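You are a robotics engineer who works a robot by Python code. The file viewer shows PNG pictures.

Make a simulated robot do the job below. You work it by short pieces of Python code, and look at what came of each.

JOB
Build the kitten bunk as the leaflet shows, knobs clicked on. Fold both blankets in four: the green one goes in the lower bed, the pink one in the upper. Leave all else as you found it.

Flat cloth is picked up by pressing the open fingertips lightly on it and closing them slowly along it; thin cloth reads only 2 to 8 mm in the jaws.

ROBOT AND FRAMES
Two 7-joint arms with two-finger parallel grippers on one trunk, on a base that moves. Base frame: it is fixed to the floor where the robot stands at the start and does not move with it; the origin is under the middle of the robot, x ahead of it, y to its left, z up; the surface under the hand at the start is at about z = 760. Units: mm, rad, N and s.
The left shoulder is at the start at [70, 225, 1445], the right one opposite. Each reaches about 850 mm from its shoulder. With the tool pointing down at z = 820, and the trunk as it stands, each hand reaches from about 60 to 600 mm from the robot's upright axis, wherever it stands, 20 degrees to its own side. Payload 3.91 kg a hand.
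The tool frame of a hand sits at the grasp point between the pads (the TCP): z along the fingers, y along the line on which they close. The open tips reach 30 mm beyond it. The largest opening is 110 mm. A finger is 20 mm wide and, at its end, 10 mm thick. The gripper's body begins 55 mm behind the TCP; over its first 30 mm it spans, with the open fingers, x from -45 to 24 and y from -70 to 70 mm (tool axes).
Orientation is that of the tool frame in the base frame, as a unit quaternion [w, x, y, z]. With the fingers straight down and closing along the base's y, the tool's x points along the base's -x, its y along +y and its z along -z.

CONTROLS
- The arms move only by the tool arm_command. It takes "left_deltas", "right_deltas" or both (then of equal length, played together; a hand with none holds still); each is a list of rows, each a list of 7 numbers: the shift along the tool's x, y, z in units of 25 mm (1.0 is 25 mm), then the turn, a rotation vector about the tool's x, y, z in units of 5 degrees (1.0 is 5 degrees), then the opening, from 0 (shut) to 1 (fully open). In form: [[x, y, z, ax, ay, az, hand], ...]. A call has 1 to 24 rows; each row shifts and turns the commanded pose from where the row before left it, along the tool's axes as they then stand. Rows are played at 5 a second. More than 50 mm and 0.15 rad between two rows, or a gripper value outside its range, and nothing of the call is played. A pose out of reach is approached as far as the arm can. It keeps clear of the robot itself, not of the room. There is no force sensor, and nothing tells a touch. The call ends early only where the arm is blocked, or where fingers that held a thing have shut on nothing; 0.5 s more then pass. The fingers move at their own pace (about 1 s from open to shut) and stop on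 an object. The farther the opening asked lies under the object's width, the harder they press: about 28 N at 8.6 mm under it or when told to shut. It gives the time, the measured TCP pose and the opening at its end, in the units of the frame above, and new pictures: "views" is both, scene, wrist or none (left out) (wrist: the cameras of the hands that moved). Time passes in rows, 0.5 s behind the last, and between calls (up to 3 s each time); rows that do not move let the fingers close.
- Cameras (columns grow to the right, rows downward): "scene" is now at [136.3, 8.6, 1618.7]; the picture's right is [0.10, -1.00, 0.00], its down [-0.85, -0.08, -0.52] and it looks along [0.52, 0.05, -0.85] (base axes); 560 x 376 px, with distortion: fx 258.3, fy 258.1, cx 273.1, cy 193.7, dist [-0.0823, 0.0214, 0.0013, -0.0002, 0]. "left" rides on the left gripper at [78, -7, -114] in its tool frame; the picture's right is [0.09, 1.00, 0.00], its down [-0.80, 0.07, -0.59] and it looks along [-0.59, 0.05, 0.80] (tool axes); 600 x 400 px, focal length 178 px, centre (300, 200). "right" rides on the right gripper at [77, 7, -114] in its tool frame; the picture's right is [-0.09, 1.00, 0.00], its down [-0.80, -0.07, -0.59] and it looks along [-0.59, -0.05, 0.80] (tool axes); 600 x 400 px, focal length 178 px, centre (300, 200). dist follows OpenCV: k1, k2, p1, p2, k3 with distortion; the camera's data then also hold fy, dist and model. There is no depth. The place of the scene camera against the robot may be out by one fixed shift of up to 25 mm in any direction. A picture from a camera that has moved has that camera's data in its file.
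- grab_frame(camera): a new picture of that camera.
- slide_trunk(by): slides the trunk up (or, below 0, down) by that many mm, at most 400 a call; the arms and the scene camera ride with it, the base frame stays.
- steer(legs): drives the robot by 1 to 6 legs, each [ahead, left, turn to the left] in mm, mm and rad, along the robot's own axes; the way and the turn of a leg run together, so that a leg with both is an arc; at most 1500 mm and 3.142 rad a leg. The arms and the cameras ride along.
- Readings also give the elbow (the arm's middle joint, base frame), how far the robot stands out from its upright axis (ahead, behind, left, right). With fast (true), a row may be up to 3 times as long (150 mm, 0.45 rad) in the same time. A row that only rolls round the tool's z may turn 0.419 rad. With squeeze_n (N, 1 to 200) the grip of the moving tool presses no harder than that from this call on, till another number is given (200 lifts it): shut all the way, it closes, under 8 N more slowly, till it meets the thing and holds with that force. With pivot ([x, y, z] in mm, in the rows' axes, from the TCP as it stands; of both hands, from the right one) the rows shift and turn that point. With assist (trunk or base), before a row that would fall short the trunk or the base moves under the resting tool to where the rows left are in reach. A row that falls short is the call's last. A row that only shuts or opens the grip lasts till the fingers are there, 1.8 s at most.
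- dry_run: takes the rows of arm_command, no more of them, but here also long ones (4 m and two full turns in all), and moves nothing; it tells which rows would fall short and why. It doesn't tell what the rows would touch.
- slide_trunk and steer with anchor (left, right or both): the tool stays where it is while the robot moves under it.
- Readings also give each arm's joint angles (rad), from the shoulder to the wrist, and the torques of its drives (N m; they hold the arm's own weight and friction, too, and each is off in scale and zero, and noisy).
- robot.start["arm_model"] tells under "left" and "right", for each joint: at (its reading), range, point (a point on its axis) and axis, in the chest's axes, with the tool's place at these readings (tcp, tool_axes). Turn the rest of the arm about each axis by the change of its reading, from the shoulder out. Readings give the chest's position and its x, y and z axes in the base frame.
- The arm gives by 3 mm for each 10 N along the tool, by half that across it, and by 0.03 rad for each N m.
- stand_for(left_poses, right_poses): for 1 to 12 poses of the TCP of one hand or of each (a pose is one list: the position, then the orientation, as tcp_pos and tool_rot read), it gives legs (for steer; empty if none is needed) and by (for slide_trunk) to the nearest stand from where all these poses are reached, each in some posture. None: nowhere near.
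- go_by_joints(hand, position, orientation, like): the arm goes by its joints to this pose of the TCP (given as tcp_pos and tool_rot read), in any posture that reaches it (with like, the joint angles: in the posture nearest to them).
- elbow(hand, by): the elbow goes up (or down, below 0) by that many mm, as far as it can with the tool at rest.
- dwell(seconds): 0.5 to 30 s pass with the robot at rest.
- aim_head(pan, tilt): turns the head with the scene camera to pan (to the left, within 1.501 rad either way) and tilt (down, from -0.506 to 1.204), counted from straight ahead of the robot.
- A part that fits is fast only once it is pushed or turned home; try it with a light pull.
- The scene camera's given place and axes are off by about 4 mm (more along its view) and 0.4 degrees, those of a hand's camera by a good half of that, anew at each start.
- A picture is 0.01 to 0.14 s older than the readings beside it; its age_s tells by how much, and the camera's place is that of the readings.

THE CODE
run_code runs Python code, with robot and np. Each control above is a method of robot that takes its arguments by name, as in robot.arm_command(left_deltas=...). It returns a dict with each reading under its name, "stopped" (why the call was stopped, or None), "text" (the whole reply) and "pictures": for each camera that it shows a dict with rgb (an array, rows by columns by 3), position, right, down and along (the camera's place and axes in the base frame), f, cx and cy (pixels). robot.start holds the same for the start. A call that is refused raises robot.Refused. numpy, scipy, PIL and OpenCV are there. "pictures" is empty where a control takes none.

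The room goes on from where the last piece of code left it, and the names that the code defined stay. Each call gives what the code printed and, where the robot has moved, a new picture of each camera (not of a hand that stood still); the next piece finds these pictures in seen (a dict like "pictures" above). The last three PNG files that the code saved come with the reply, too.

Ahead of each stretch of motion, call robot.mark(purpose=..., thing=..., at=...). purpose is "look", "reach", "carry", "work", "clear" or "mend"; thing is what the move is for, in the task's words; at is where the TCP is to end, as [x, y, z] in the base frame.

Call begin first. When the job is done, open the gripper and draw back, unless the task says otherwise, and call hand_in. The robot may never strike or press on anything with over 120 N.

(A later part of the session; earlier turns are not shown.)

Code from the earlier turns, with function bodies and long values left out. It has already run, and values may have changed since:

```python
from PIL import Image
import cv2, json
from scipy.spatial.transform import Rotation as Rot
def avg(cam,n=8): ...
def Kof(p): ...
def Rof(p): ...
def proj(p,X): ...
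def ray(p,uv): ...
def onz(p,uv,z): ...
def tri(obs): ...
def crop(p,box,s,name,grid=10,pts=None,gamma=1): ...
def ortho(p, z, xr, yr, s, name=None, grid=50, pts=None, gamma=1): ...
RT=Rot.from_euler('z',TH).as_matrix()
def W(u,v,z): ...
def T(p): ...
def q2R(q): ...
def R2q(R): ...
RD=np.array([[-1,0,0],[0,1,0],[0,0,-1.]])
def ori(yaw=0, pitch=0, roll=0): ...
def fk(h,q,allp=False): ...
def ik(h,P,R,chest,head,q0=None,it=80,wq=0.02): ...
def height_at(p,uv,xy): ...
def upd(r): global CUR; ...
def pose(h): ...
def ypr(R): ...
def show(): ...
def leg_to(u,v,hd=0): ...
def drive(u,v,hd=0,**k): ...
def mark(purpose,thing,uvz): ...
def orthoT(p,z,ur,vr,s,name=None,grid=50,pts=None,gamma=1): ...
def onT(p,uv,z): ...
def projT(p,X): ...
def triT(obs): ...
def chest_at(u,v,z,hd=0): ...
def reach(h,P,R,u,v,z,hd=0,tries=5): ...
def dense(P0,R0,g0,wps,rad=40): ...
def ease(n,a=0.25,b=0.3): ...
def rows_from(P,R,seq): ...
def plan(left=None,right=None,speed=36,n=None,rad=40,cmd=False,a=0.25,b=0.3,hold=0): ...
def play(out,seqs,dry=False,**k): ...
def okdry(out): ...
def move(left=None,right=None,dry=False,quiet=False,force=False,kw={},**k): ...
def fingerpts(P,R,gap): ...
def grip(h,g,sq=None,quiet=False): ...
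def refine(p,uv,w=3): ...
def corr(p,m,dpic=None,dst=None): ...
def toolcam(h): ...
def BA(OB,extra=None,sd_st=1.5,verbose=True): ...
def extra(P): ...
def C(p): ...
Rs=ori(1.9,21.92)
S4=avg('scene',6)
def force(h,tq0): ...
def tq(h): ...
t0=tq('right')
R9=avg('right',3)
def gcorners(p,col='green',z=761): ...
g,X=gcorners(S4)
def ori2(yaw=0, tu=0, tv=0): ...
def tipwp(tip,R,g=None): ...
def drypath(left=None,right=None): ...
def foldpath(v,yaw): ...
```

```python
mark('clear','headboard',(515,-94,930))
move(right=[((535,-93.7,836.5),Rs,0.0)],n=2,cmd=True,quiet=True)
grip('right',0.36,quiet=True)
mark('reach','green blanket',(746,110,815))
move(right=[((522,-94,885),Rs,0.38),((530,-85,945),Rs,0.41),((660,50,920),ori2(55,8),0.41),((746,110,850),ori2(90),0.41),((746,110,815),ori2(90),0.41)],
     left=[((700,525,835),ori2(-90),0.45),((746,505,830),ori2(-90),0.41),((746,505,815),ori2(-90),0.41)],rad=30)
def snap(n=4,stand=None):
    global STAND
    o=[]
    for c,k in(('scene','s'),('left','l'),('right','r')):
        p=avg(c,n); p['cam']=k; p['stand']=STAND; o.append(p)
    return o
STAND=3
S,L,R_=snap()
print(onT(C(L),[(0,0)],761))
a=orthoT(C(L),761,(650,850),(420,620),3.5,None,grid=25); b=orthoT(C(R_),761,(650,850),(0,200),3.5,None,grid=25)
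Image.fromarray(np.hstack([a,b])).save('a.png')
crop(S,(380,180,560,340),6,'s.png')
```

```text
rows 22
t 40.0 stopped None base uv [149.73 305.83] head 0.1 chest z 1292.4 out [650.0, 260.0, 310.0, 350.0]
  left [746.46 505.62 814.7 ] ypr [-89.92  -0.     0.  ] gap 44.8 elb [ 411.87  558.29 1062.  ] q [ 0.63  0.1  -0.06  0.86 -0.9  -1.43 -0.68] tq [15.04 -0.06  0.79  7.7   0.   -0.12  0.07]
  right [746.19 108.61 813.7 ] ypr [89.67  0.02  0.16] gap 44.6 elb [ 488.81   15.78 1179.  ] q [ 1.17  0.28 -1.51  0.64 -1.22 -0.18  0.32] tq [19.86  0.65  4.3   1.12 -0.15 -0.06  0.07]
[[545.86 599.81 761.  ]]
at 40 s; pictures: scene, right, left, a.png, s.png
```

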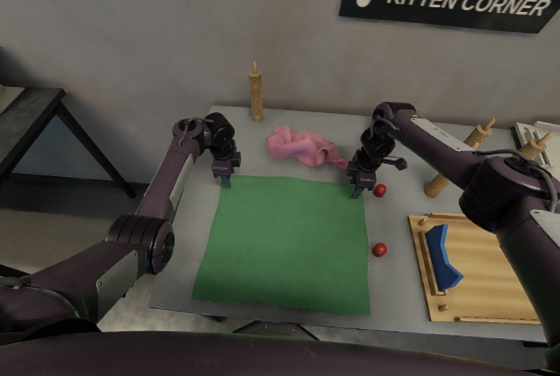

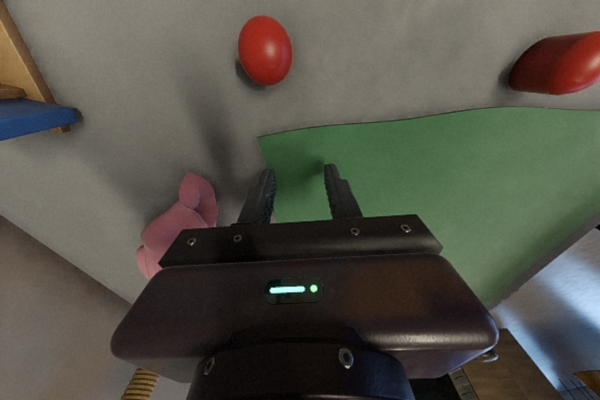

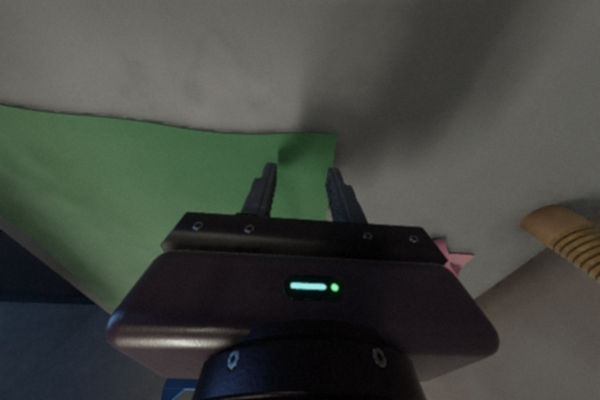

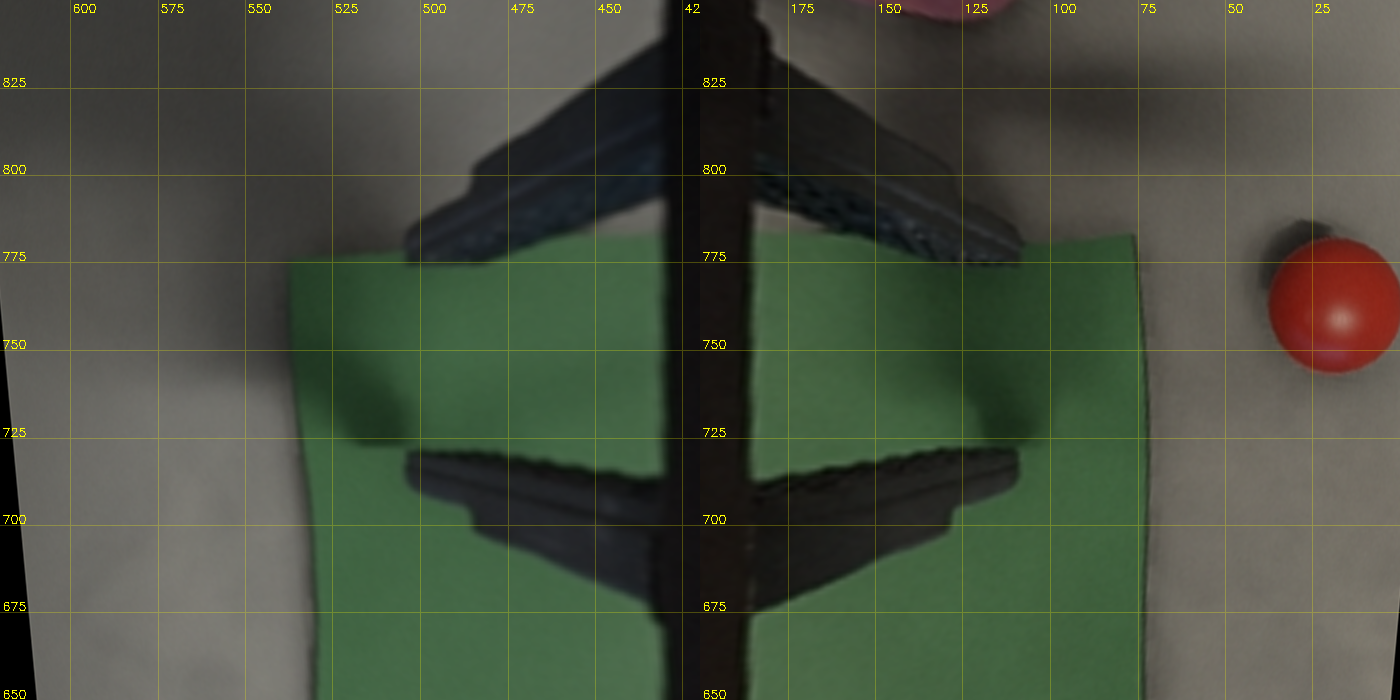

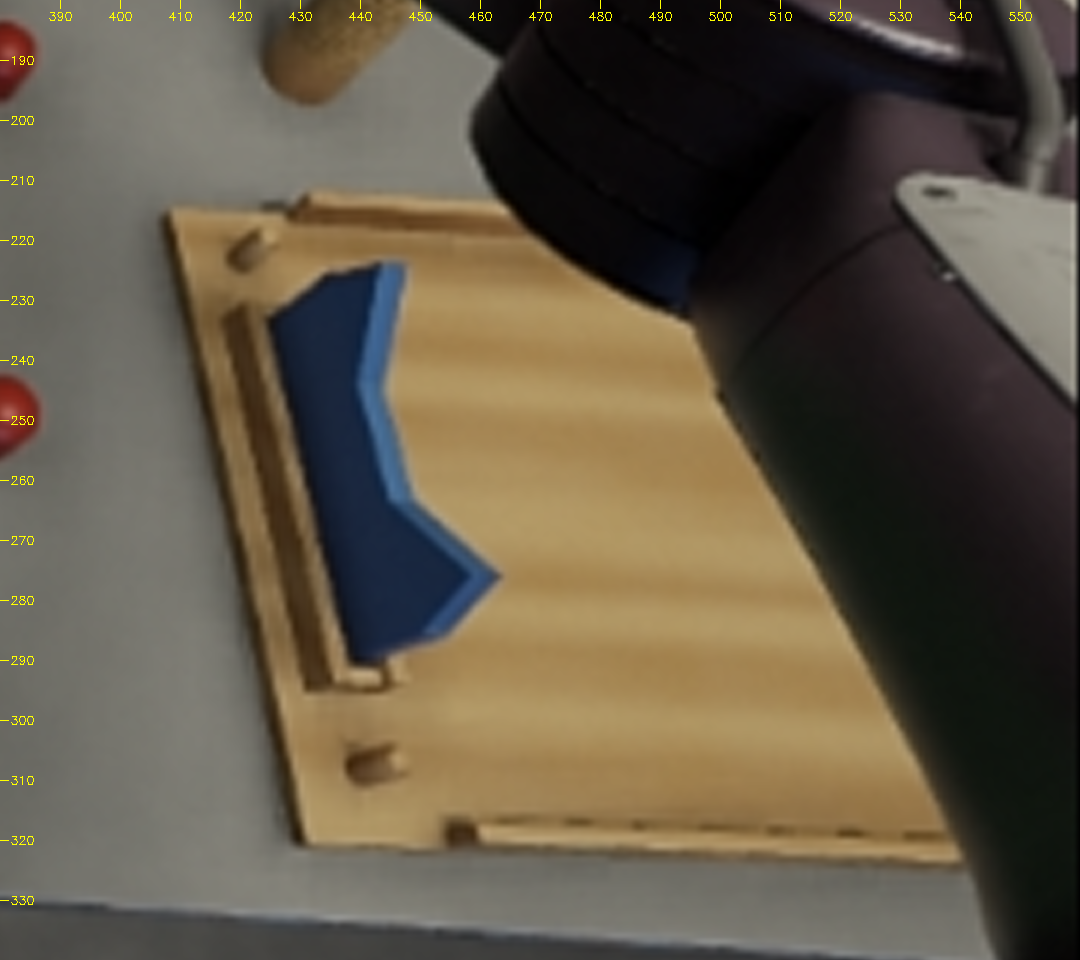

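```python
tl,tr=tq('left'),tq('right')
mark('reach','green blanket',(747.5,108,789.5))
move(left=[((745.5,507,789.5),ori2(-90))],right=[((747.5,108,789.5),ori2(90))],n=5)
print(force('left',tl),force('right',tr))
```

```text
rows 5
t 41.2 stopped None base uv [149.73 305.83] head 0.1 chest z 1292.8 out [660.0, 260.0, 320.0, 320.0]
  left [745.58 507.   793.6 ] ypr [-89.92   0.04   0.32] gap 44.8 elb [ 415.1  562.6 1066. ] q [ 0.64  0.12 -0.14  0.79 -0.82 -1.33 -0.72] tq [12.44  0.77  0.36  4.73  0.13 -0.07  0.02]
  right [747.54 108.25 792.8 ] ypr [90.18  0.02  0.16] gap 44.4 elb [ 490.73   42.19 1171.  ] q [ 1.15  0.19 -1.54  0.47 -1.17 -0.13  0.23] tq [17.09 -0.18  2.06  0.11  0.46  0.13 -0.02]
[ 1.27  0.78 -7.96] [ 2.21  0.64 -9.08]
at 41 s; pictures: scene, right, left
```

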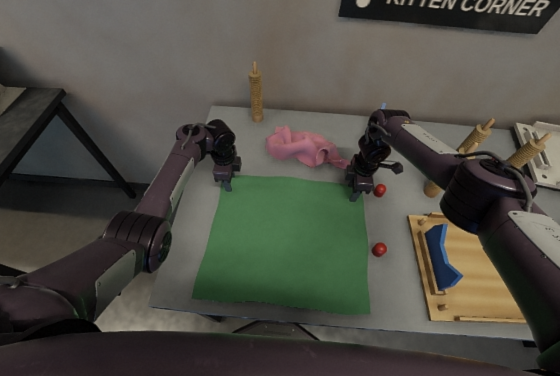

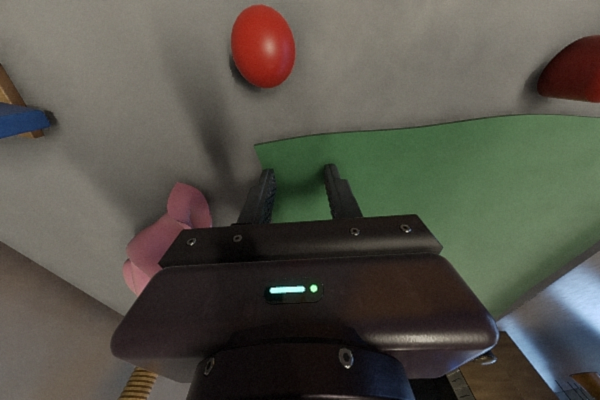

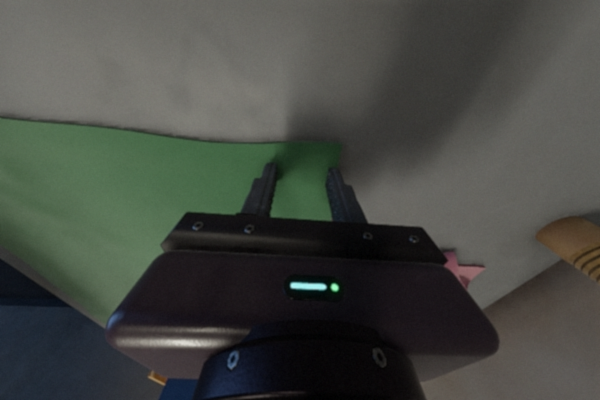

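```python
mark('work','green blanket',(726,108,791))
move(left=[((724.5,507,791.3),None,0.0)],right=[((726.5,108,790.8),None,0.0)],n=8,a=0,b=0,hold=2,cmd=True)
print(force('left',tl),force('right',tr))
S,L,R_=snap(3)
a=crop(L,(220,110,380,230),5,None,gamma=0.7); b=crop(R_,(220,110,380,230),5,None,gamma=0.7)
Image.fromarray(np.hstack([a,b])).save('a.png')
```

```text
rows 3
t 42.5 stopped None base uv [149.73 305.83] head 0.1 chest z 1292.5 out [630.0, 260.0, 320.0, 370.0]
  left [724.6  507.14 793.6 ] ypr [-90.08   0.04   0.32] gap 6.4 elb [ 393.78  564.18 1049.  ] q [ 0.55  0.12 -0.09  0.92 -0.9  -1.38 -0.66] tq [11.74  0.69  0.08  5.19  0.15  0.07  0.03]
  right [725.9  108.99 793.  ] ypr [90.08 -0.16  0.02] gap 6.0 elb [ 479.84    1.62 1167.  ] q [ 1.12  0.33 -1.51  0.73 -1.19 -0.22  0.34] tq [16.53  0.76  3.23  1.12 -0.09  0.13  0.  ]
[ 1.92  0.25 -8.89] [-0.06  0.81 -6.52]
at 43 s; pictures: scene, right, left, a.png
```

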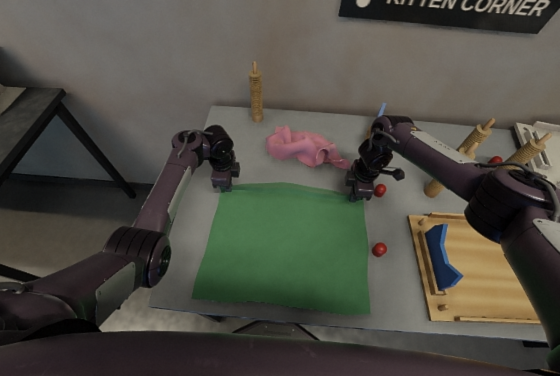

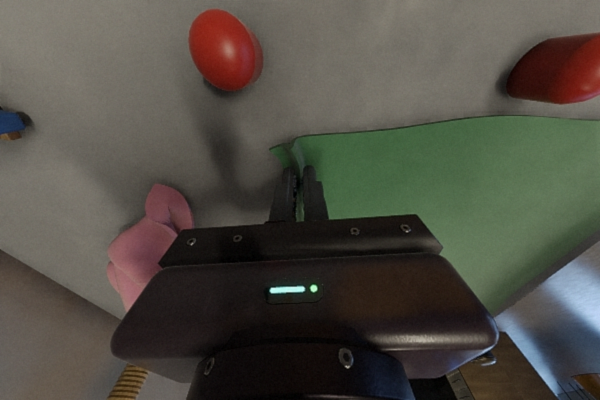

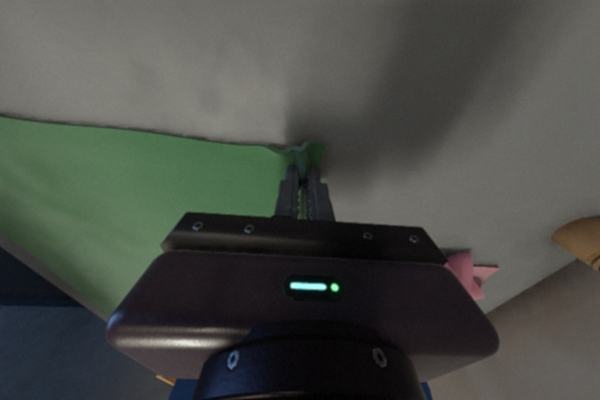

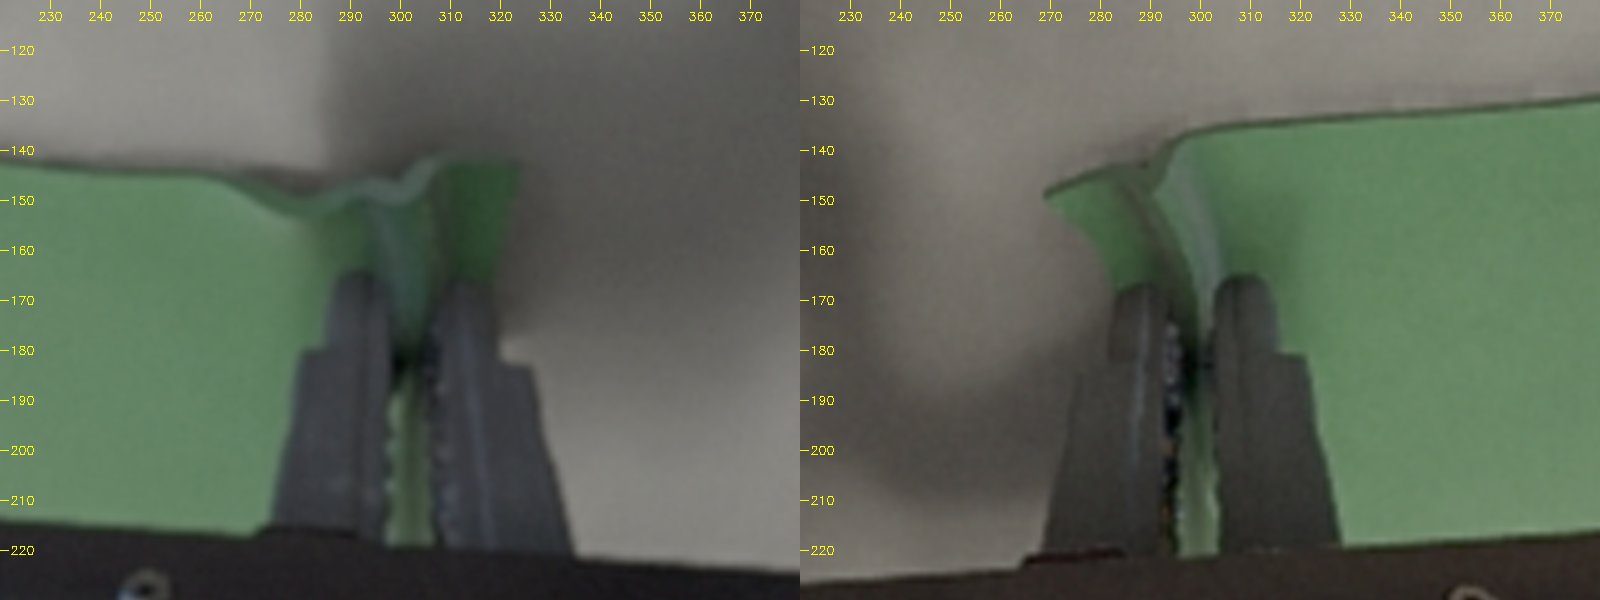

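```python
def ease(n,a=0.25,b=0.3):
    t=(np.arange(n)+.5)/n; v=np.ones(n)
    if a: v=np.minimum(v,t/a)
    if b: v=np.minimum(v,(1-t)/b)
    v=np.sin(v*np.pi/2); return np.cumsum(v)/v.sum()
def fp(v,yaw,v2):
    return [tipwp((705,v,795),ori2(yaw,2)),tipwp((640,v,860),ori2(yaw,10)),tipwp((575,v,885),ori2(yaw,20)),tipwp((510,v2,850),ori2(yaw,30)),tipwp((440,v2,785),ori2(yaw,40))]
mark('work','green blanket',(421,110,808))
move(left=fp(507,-90,511),right=fp(108,90,111),speed=22,cmd=True)
S,L,R_=snap(3)
orthoT(C(S),763,(300,830),(-30,640),1.6,'o.png')
```

```text
rows 23
t 48.2 stopped None base uv [149.73 305.83] head 0.1 chest z 1292.3 out [300.0, 260.0, 510.0, 540.0]
  left [420.57 511.64 808.1 ] ypr [-90.3   -0.07  40.11] gap 6.0 elb [  90.52  737.77 1117.  ] q [-0.71  0.8  -0.67  2.15  0.68 -0.58 -1.12] tq [-0.82  2.46  1.15  6.43  0.74  0.18  0.04]
  right [419.77 110.32 808.5 ] ypr [ 90.16  -0.05 -39.78] gap 5.6 elb [ 301.9  -159.76 1133.  ] q [ 0.55  0.98 -2.16  2.1   1.16 -0.89 -0.69] tq [ 4.13  4.94  1.11  5.38  0.97  0.23 -0.01]
at 48 s; pictures: scene, right, left, o.png
```

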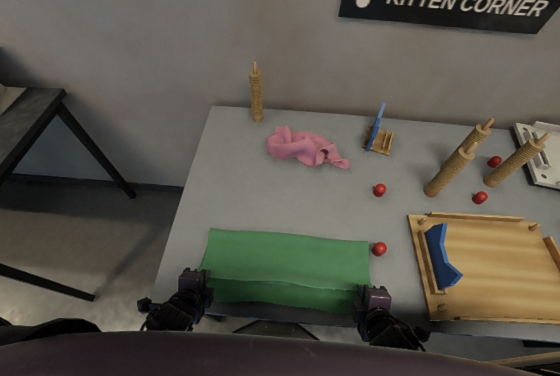

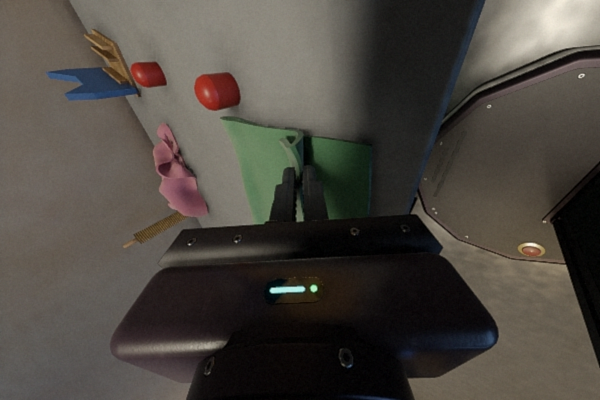

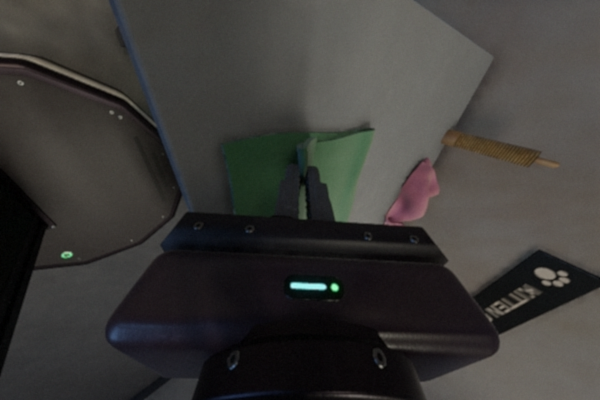

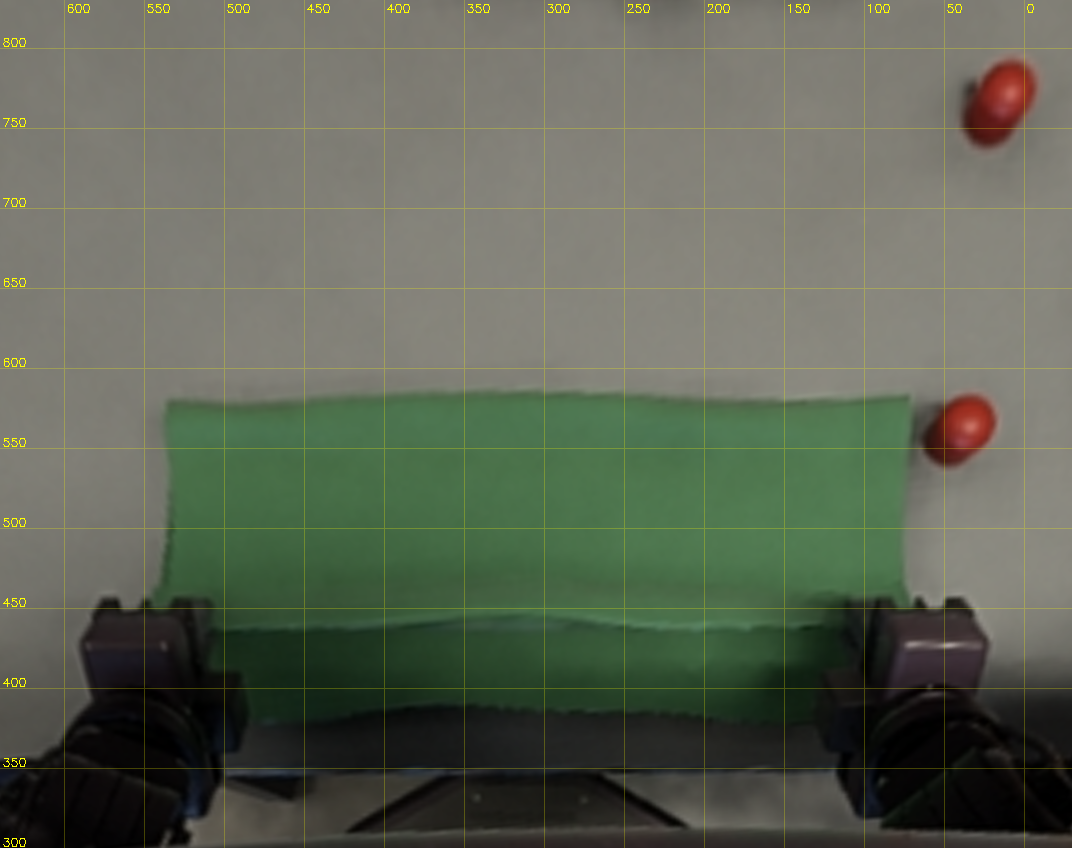

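```python
a=crop(L,(200,100,400,230),4.5,None,gamma=0.6); b=crop(R_,(200,100,400,230),4.5,None,gamma=0.6)
Image.fromarray(np.hstack([a,b])).save('a.png')
crop(S,(170,210,400,330),7,'s.png',gamma=0.6)
```

```text
at 48 s; pictures: a.png, s.png
```

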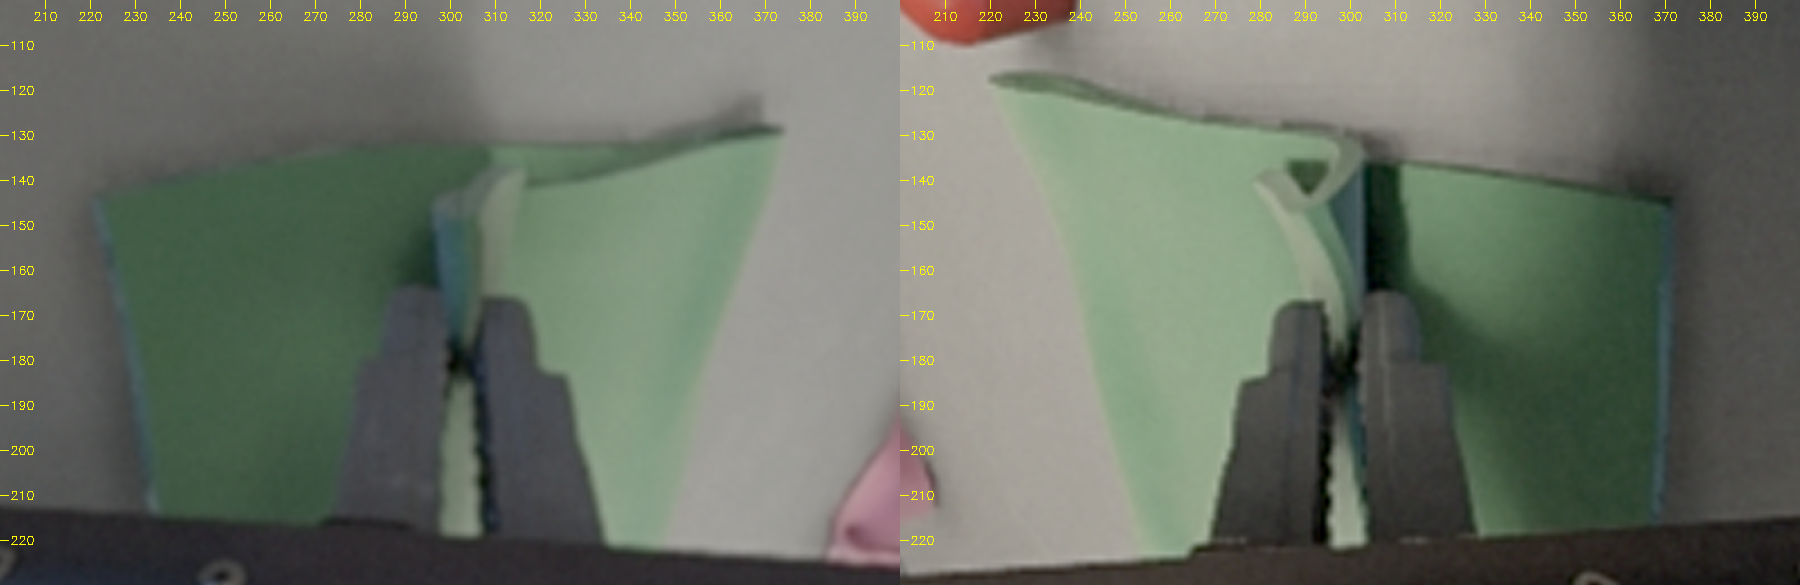

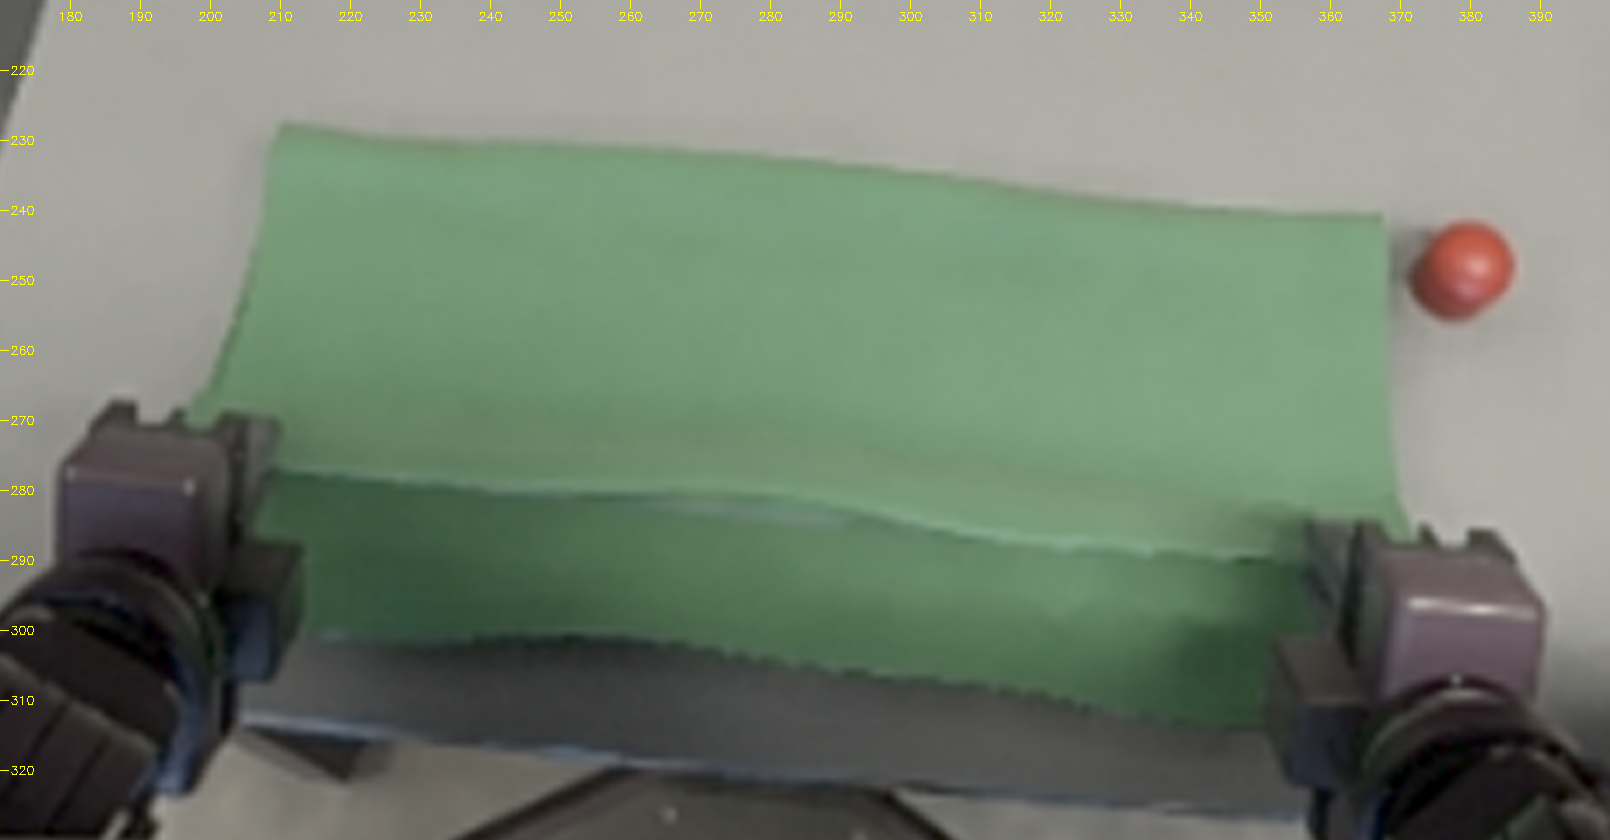

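```python
mark('clear','green blanket',(385,111,860))
move(left=[tipwp((436,511,788),ori2(-90,40),0.2),tipwp((424,511,797),ori2(-90,40),0.36),tipwp((400,511,835),ori2(-90,36),0.45)],
     right=[tipwp((436,111,788),ori2(90,40),0.2),tipwp((424,111,797),ori2(90,40),0.36),tipwp((400,111,835),ori2(90,36),0.45)],n=10,cmd=True,a=0.5,b=0.2,rad=5)
S,L,R_=snap(3)
orthoT(C(S),766,(300,700),(-30,640),1.8,'o.png',gamma=0.7)
```

```text
rows 10
t 51.6 stopped None base uv [149.73 305.83] head 0.1 chest z 1292.9 out [280.0, 260.0, 530.0, 550.0]
  left [382.31 512.59 858.4 ] ypr [-90.02  -0.14  36.17] gap 49.8 elb [  81.57  758.81 1154.  ] q [-0.87  0.9  -0.67  2.36  0.82 -0.66 -1.22] tq [-2.13  2.79  0.42  6.96  0.26  0.27  0.07]
  right [382.11 111.21 859.2 ] ypr [ 90.34  -0.29 -35.95] gap 49.2 elb [ 253.37 -174.68 1140.  ] q [ 0.28  1.08 -1.95  2.33  1.31 -0.86 -1.02] tq [2.51 5.76 0.88 5.9  0.39 0.43 0.04]
at 52 s; pictures: scene, right, left, o.png
```

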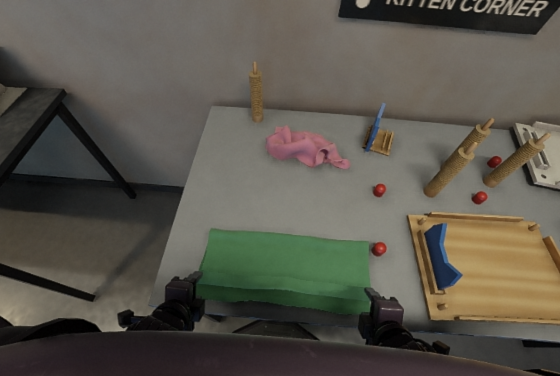

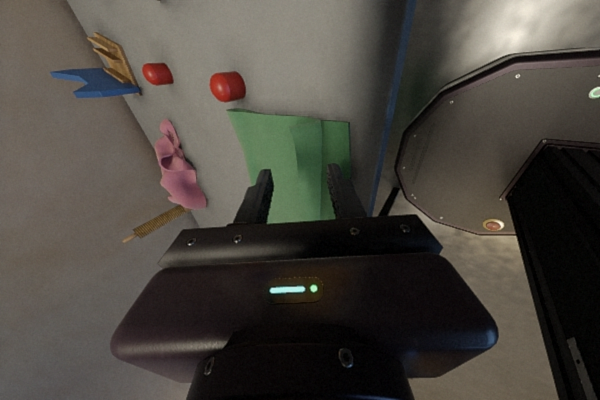

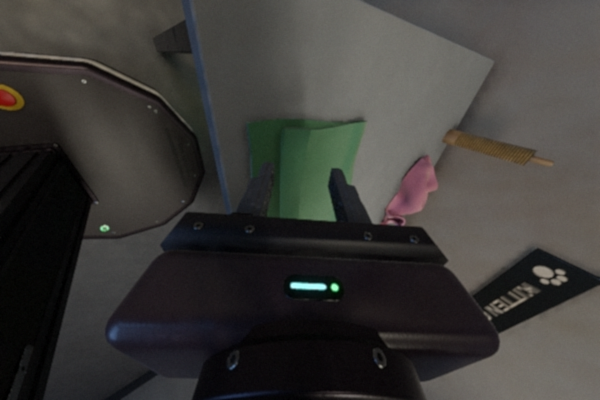

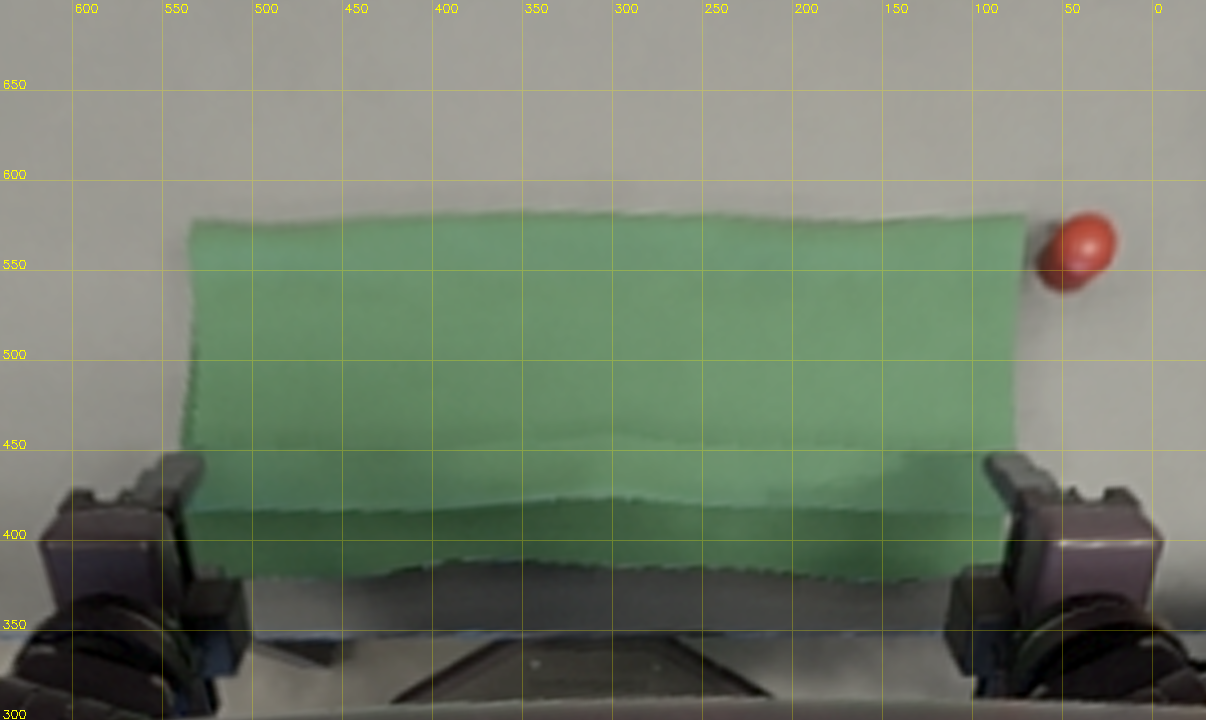

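```python
L=avg('left',8);L['cam']='l';R_=avg('right',8);R_['cam']='r'
def enh(o,lo=1,hi=99):
    o=o.astype(float); a,b=np.percentile(o,lo),np.percentile(o,hi); return np.clip((o-a)/(b-a)*255,0,255).astype(np.uint8)
a=crop(L,(230,105,380,225),6,None,grid=0); b=crop(R_,(215,100,365,220),6,None,grid=0)
Image.fromarray(np.hstack([enh(a),enh(b)])).save('a.png')
a=orthoT(C(L),767,(350,600),(380,580),3.5,None,grid=25); b=orthoT(C(R_),767,(350,600),(40,240),3.5,None,grid=25)
Image.fromarray(enh(np.hstack([a,b]))).save('b.png')
```

```text
at 52 s; pictures: a.png, b.png
```

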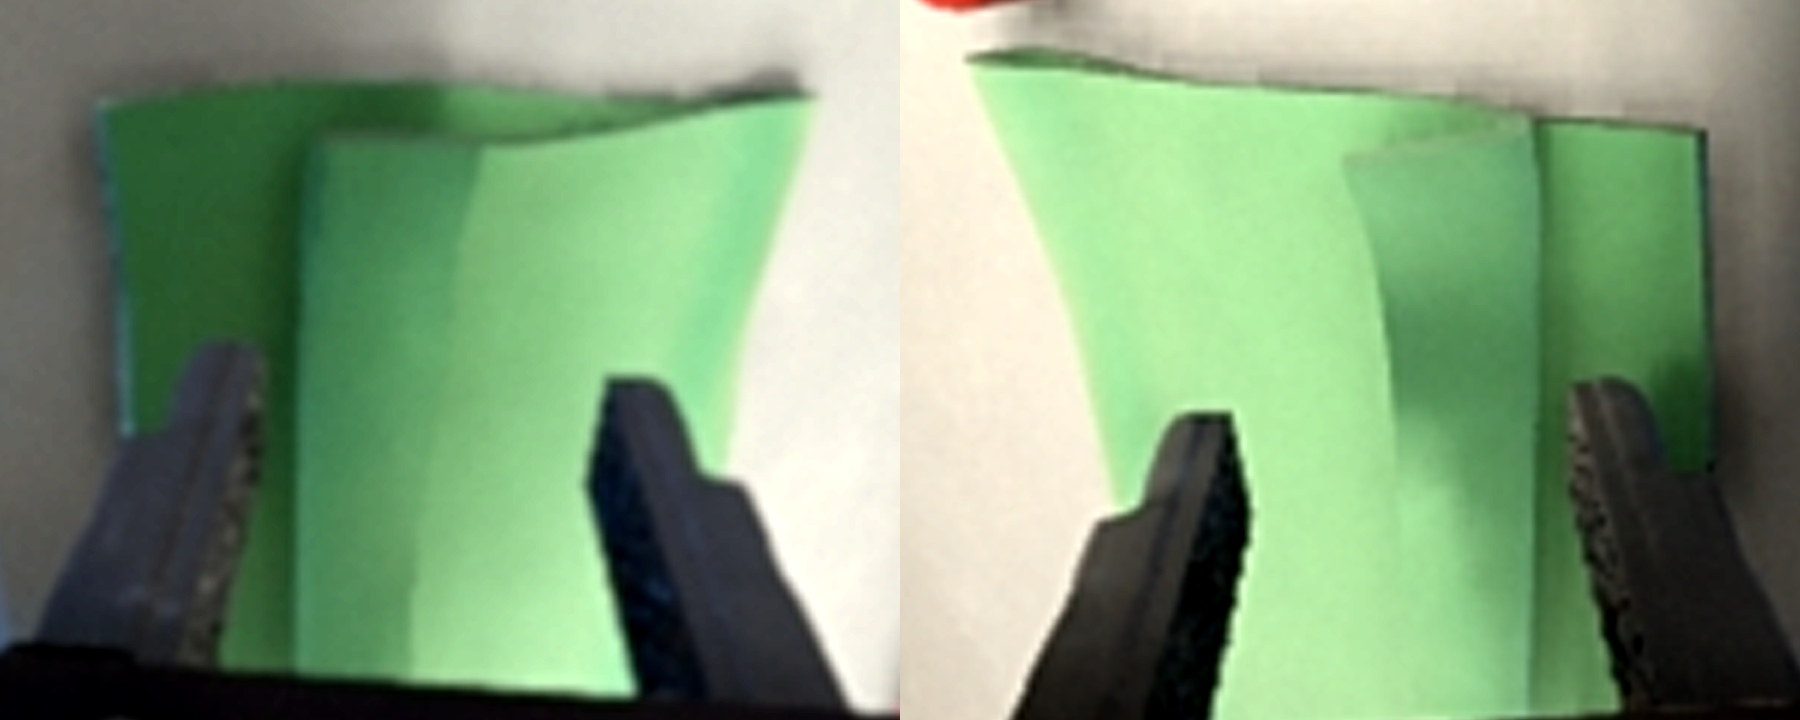

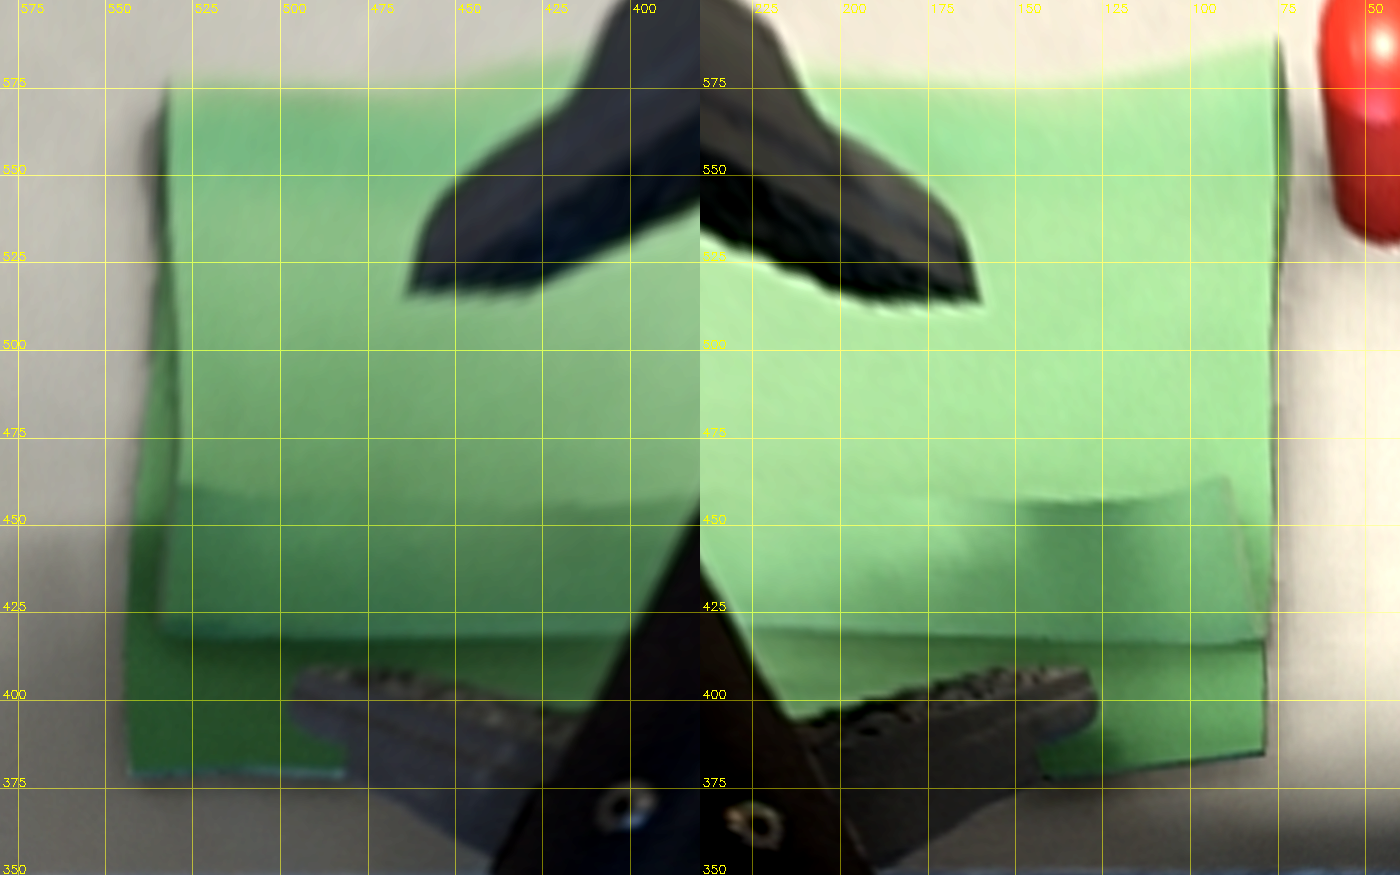

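```python
mark('mend','green blanket',(482,190,795))
args=dict(left=[((450,480,870),ori2(-50,15),0.8),((482,430,835),ori2(0),1.0),((482,430,810),ori2(0),1.0)],right=[((450,140,870),ori2(50,15),0.8),((482,190,835),ori2(0),1.0),((482,190,810),ori2(0),1.0)])
move(**args)
tl,tr=tq('left'),tq('right')
move(left=[((482,430,794.5),ori2(0))],right=[((482,190,794.0),ori2(0))],n=4)
print(force('left',tl),force('right',tr))
S,L,R_=snap(4)
a=crop(L,(150,0,450,230),3,None,grid=0); b=crop(R_,(150,0,450,230),3,None,grid=0)
Image.fromarray(np.hstack([enh(a),enh(b)])).save('a.png')
```

```text
rows 19
t 57.0 stopped None base uv [149.73 305.83] head 0.1 chest z 1292.2 out [390.0, 260.0, 330.0, 280.0]
  left [481.89 429.22 809.9 ] ypr [-0.1  -0.13 -0.1 ] gap 110.0 elb [ 154.04  573.68 1002.  ] q [-0.28  0.17 -0.46  1.95  0.38 -1.62  0.11] tq [ 3.4  -0.89 -0.75  8.18  0.1  -0.06  0.13]
  right [482.97 189.54 809.7 ] ypr [-0.1  -0.13 -0.1 ] gap 110.0 elb [153.85  87.08 999.  ] q [-0.28 -0.01 -0.16  1.91 -0.77 -1.65  0.92] tq [ 4.13 -1.76 -1.25  7.58 -0.1   0.12  0.08]
rows 4
t 58.3 stopped None base uv [149.73 305.83] head 0.1 chest z 1292.3 out [380.0, 260.0, 330.0, 280.0]
  left [481.86 430.26 797.  ] ypr [-0.1  -0.03 -0.23] gap 110.0 elb [ 152.48  567.88 1002.  ] q [-0.29  0.15 -0.45  1.91  0.38 -1.58  0.09] tq [ 3.05 -1.89 -0.75  5.81 -0.01 -0.05  0.12]
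  right [482.05 189.58 796.6 ] ypr [-0.1   0.16  0.33] gap 110.0 elb [156.34  77.09 998.  ] q [-0.28  0.03 -0.18  1.87 -0.76 -1.6   0.94] tq [ 2.86 -1.91 -0.79  5.43 -0.14  0.29  0.02]
[ 0.35 -1.13 -5.81] [ 0.84  0.52 -6.63]
at 58 s; pictures: scene, right, left, a.png
```

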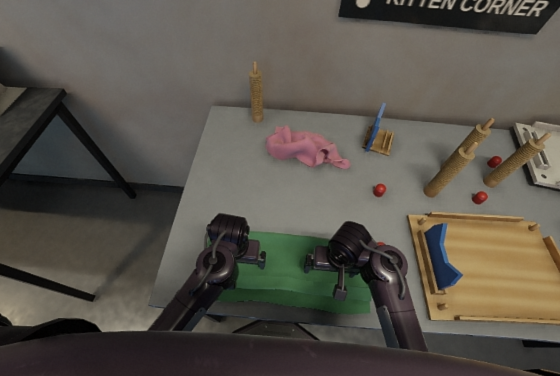

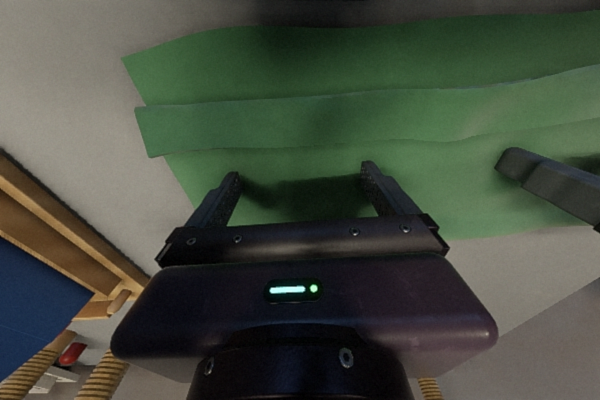

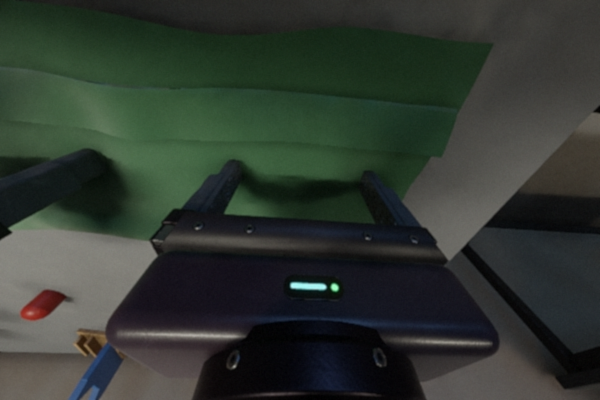

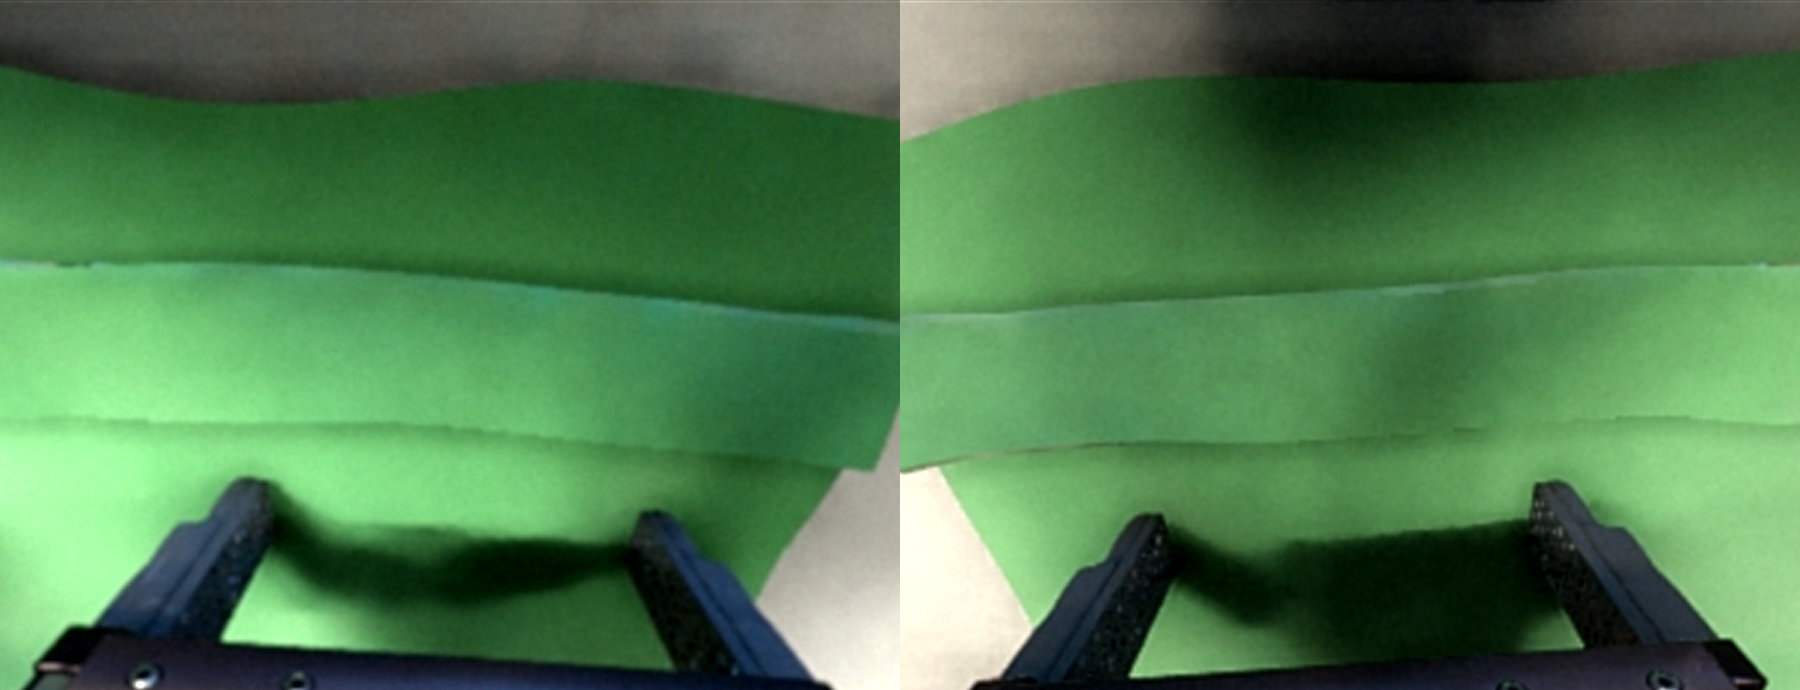

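```python
mark('mend','green blanket',(435,190,798))
move(left=[((479,430,798.6),ori2(0)),((435,430,798.6),ori2(0))],right=[((479,190,798.2),ori2(0)),((435,190,798.2),ori2(0))],n=8,cmd=True,rad=1,a=0.4)
print(force('left',tl),force('right',tr))
S,L,R_=snap(4)
a=crop(L,(100,0,550,230),2,None,grid=0); b=crop(R_,(50,0,500,230),2,None,grid=0)
Image.fromarray(np.hstack([enh(a),enh(b)])).save('a.png')
orthoT(C(S),766,(300,700),(-30,640),1.8,'o.png',gamma=0.7)
```

```text
rows 8
t 60.1 stopped None base uv [149.73 305.83] head 0.1 chest z 1292.2 out [340.0, 260.0, 350.0, 310.0]
  left [434.41 429.75 799.  ] ypr [-0.1  -0.13 -0.1 ] gap 110.0 elb [ 117.48  591.78 1016.  ] q [-0.41  0.23 -0.51  2.03  0.41 -1.55  0.14] tq [ 1.7  -1.04 -1.33  7.46  0.09 -0.18  0.15]
  right [434.59 190.21 798.9 ] ypr [-0.1  -0.05  0.47] gap 110.0 elb [ 116.43   55.71 1011.  ] q [-0.41  0.1  -0.23  1.99 -0.75 -1.56  1.  ] tq [ 2.06 -1.16 -0.79  6.9  -0.04  0.04  0.08]
[-0.97 -0.79 -2.3 ] [-0.45 -0.53 -2.76]
at 60 s; pictures: scene, right, left, a.png, o.png
```

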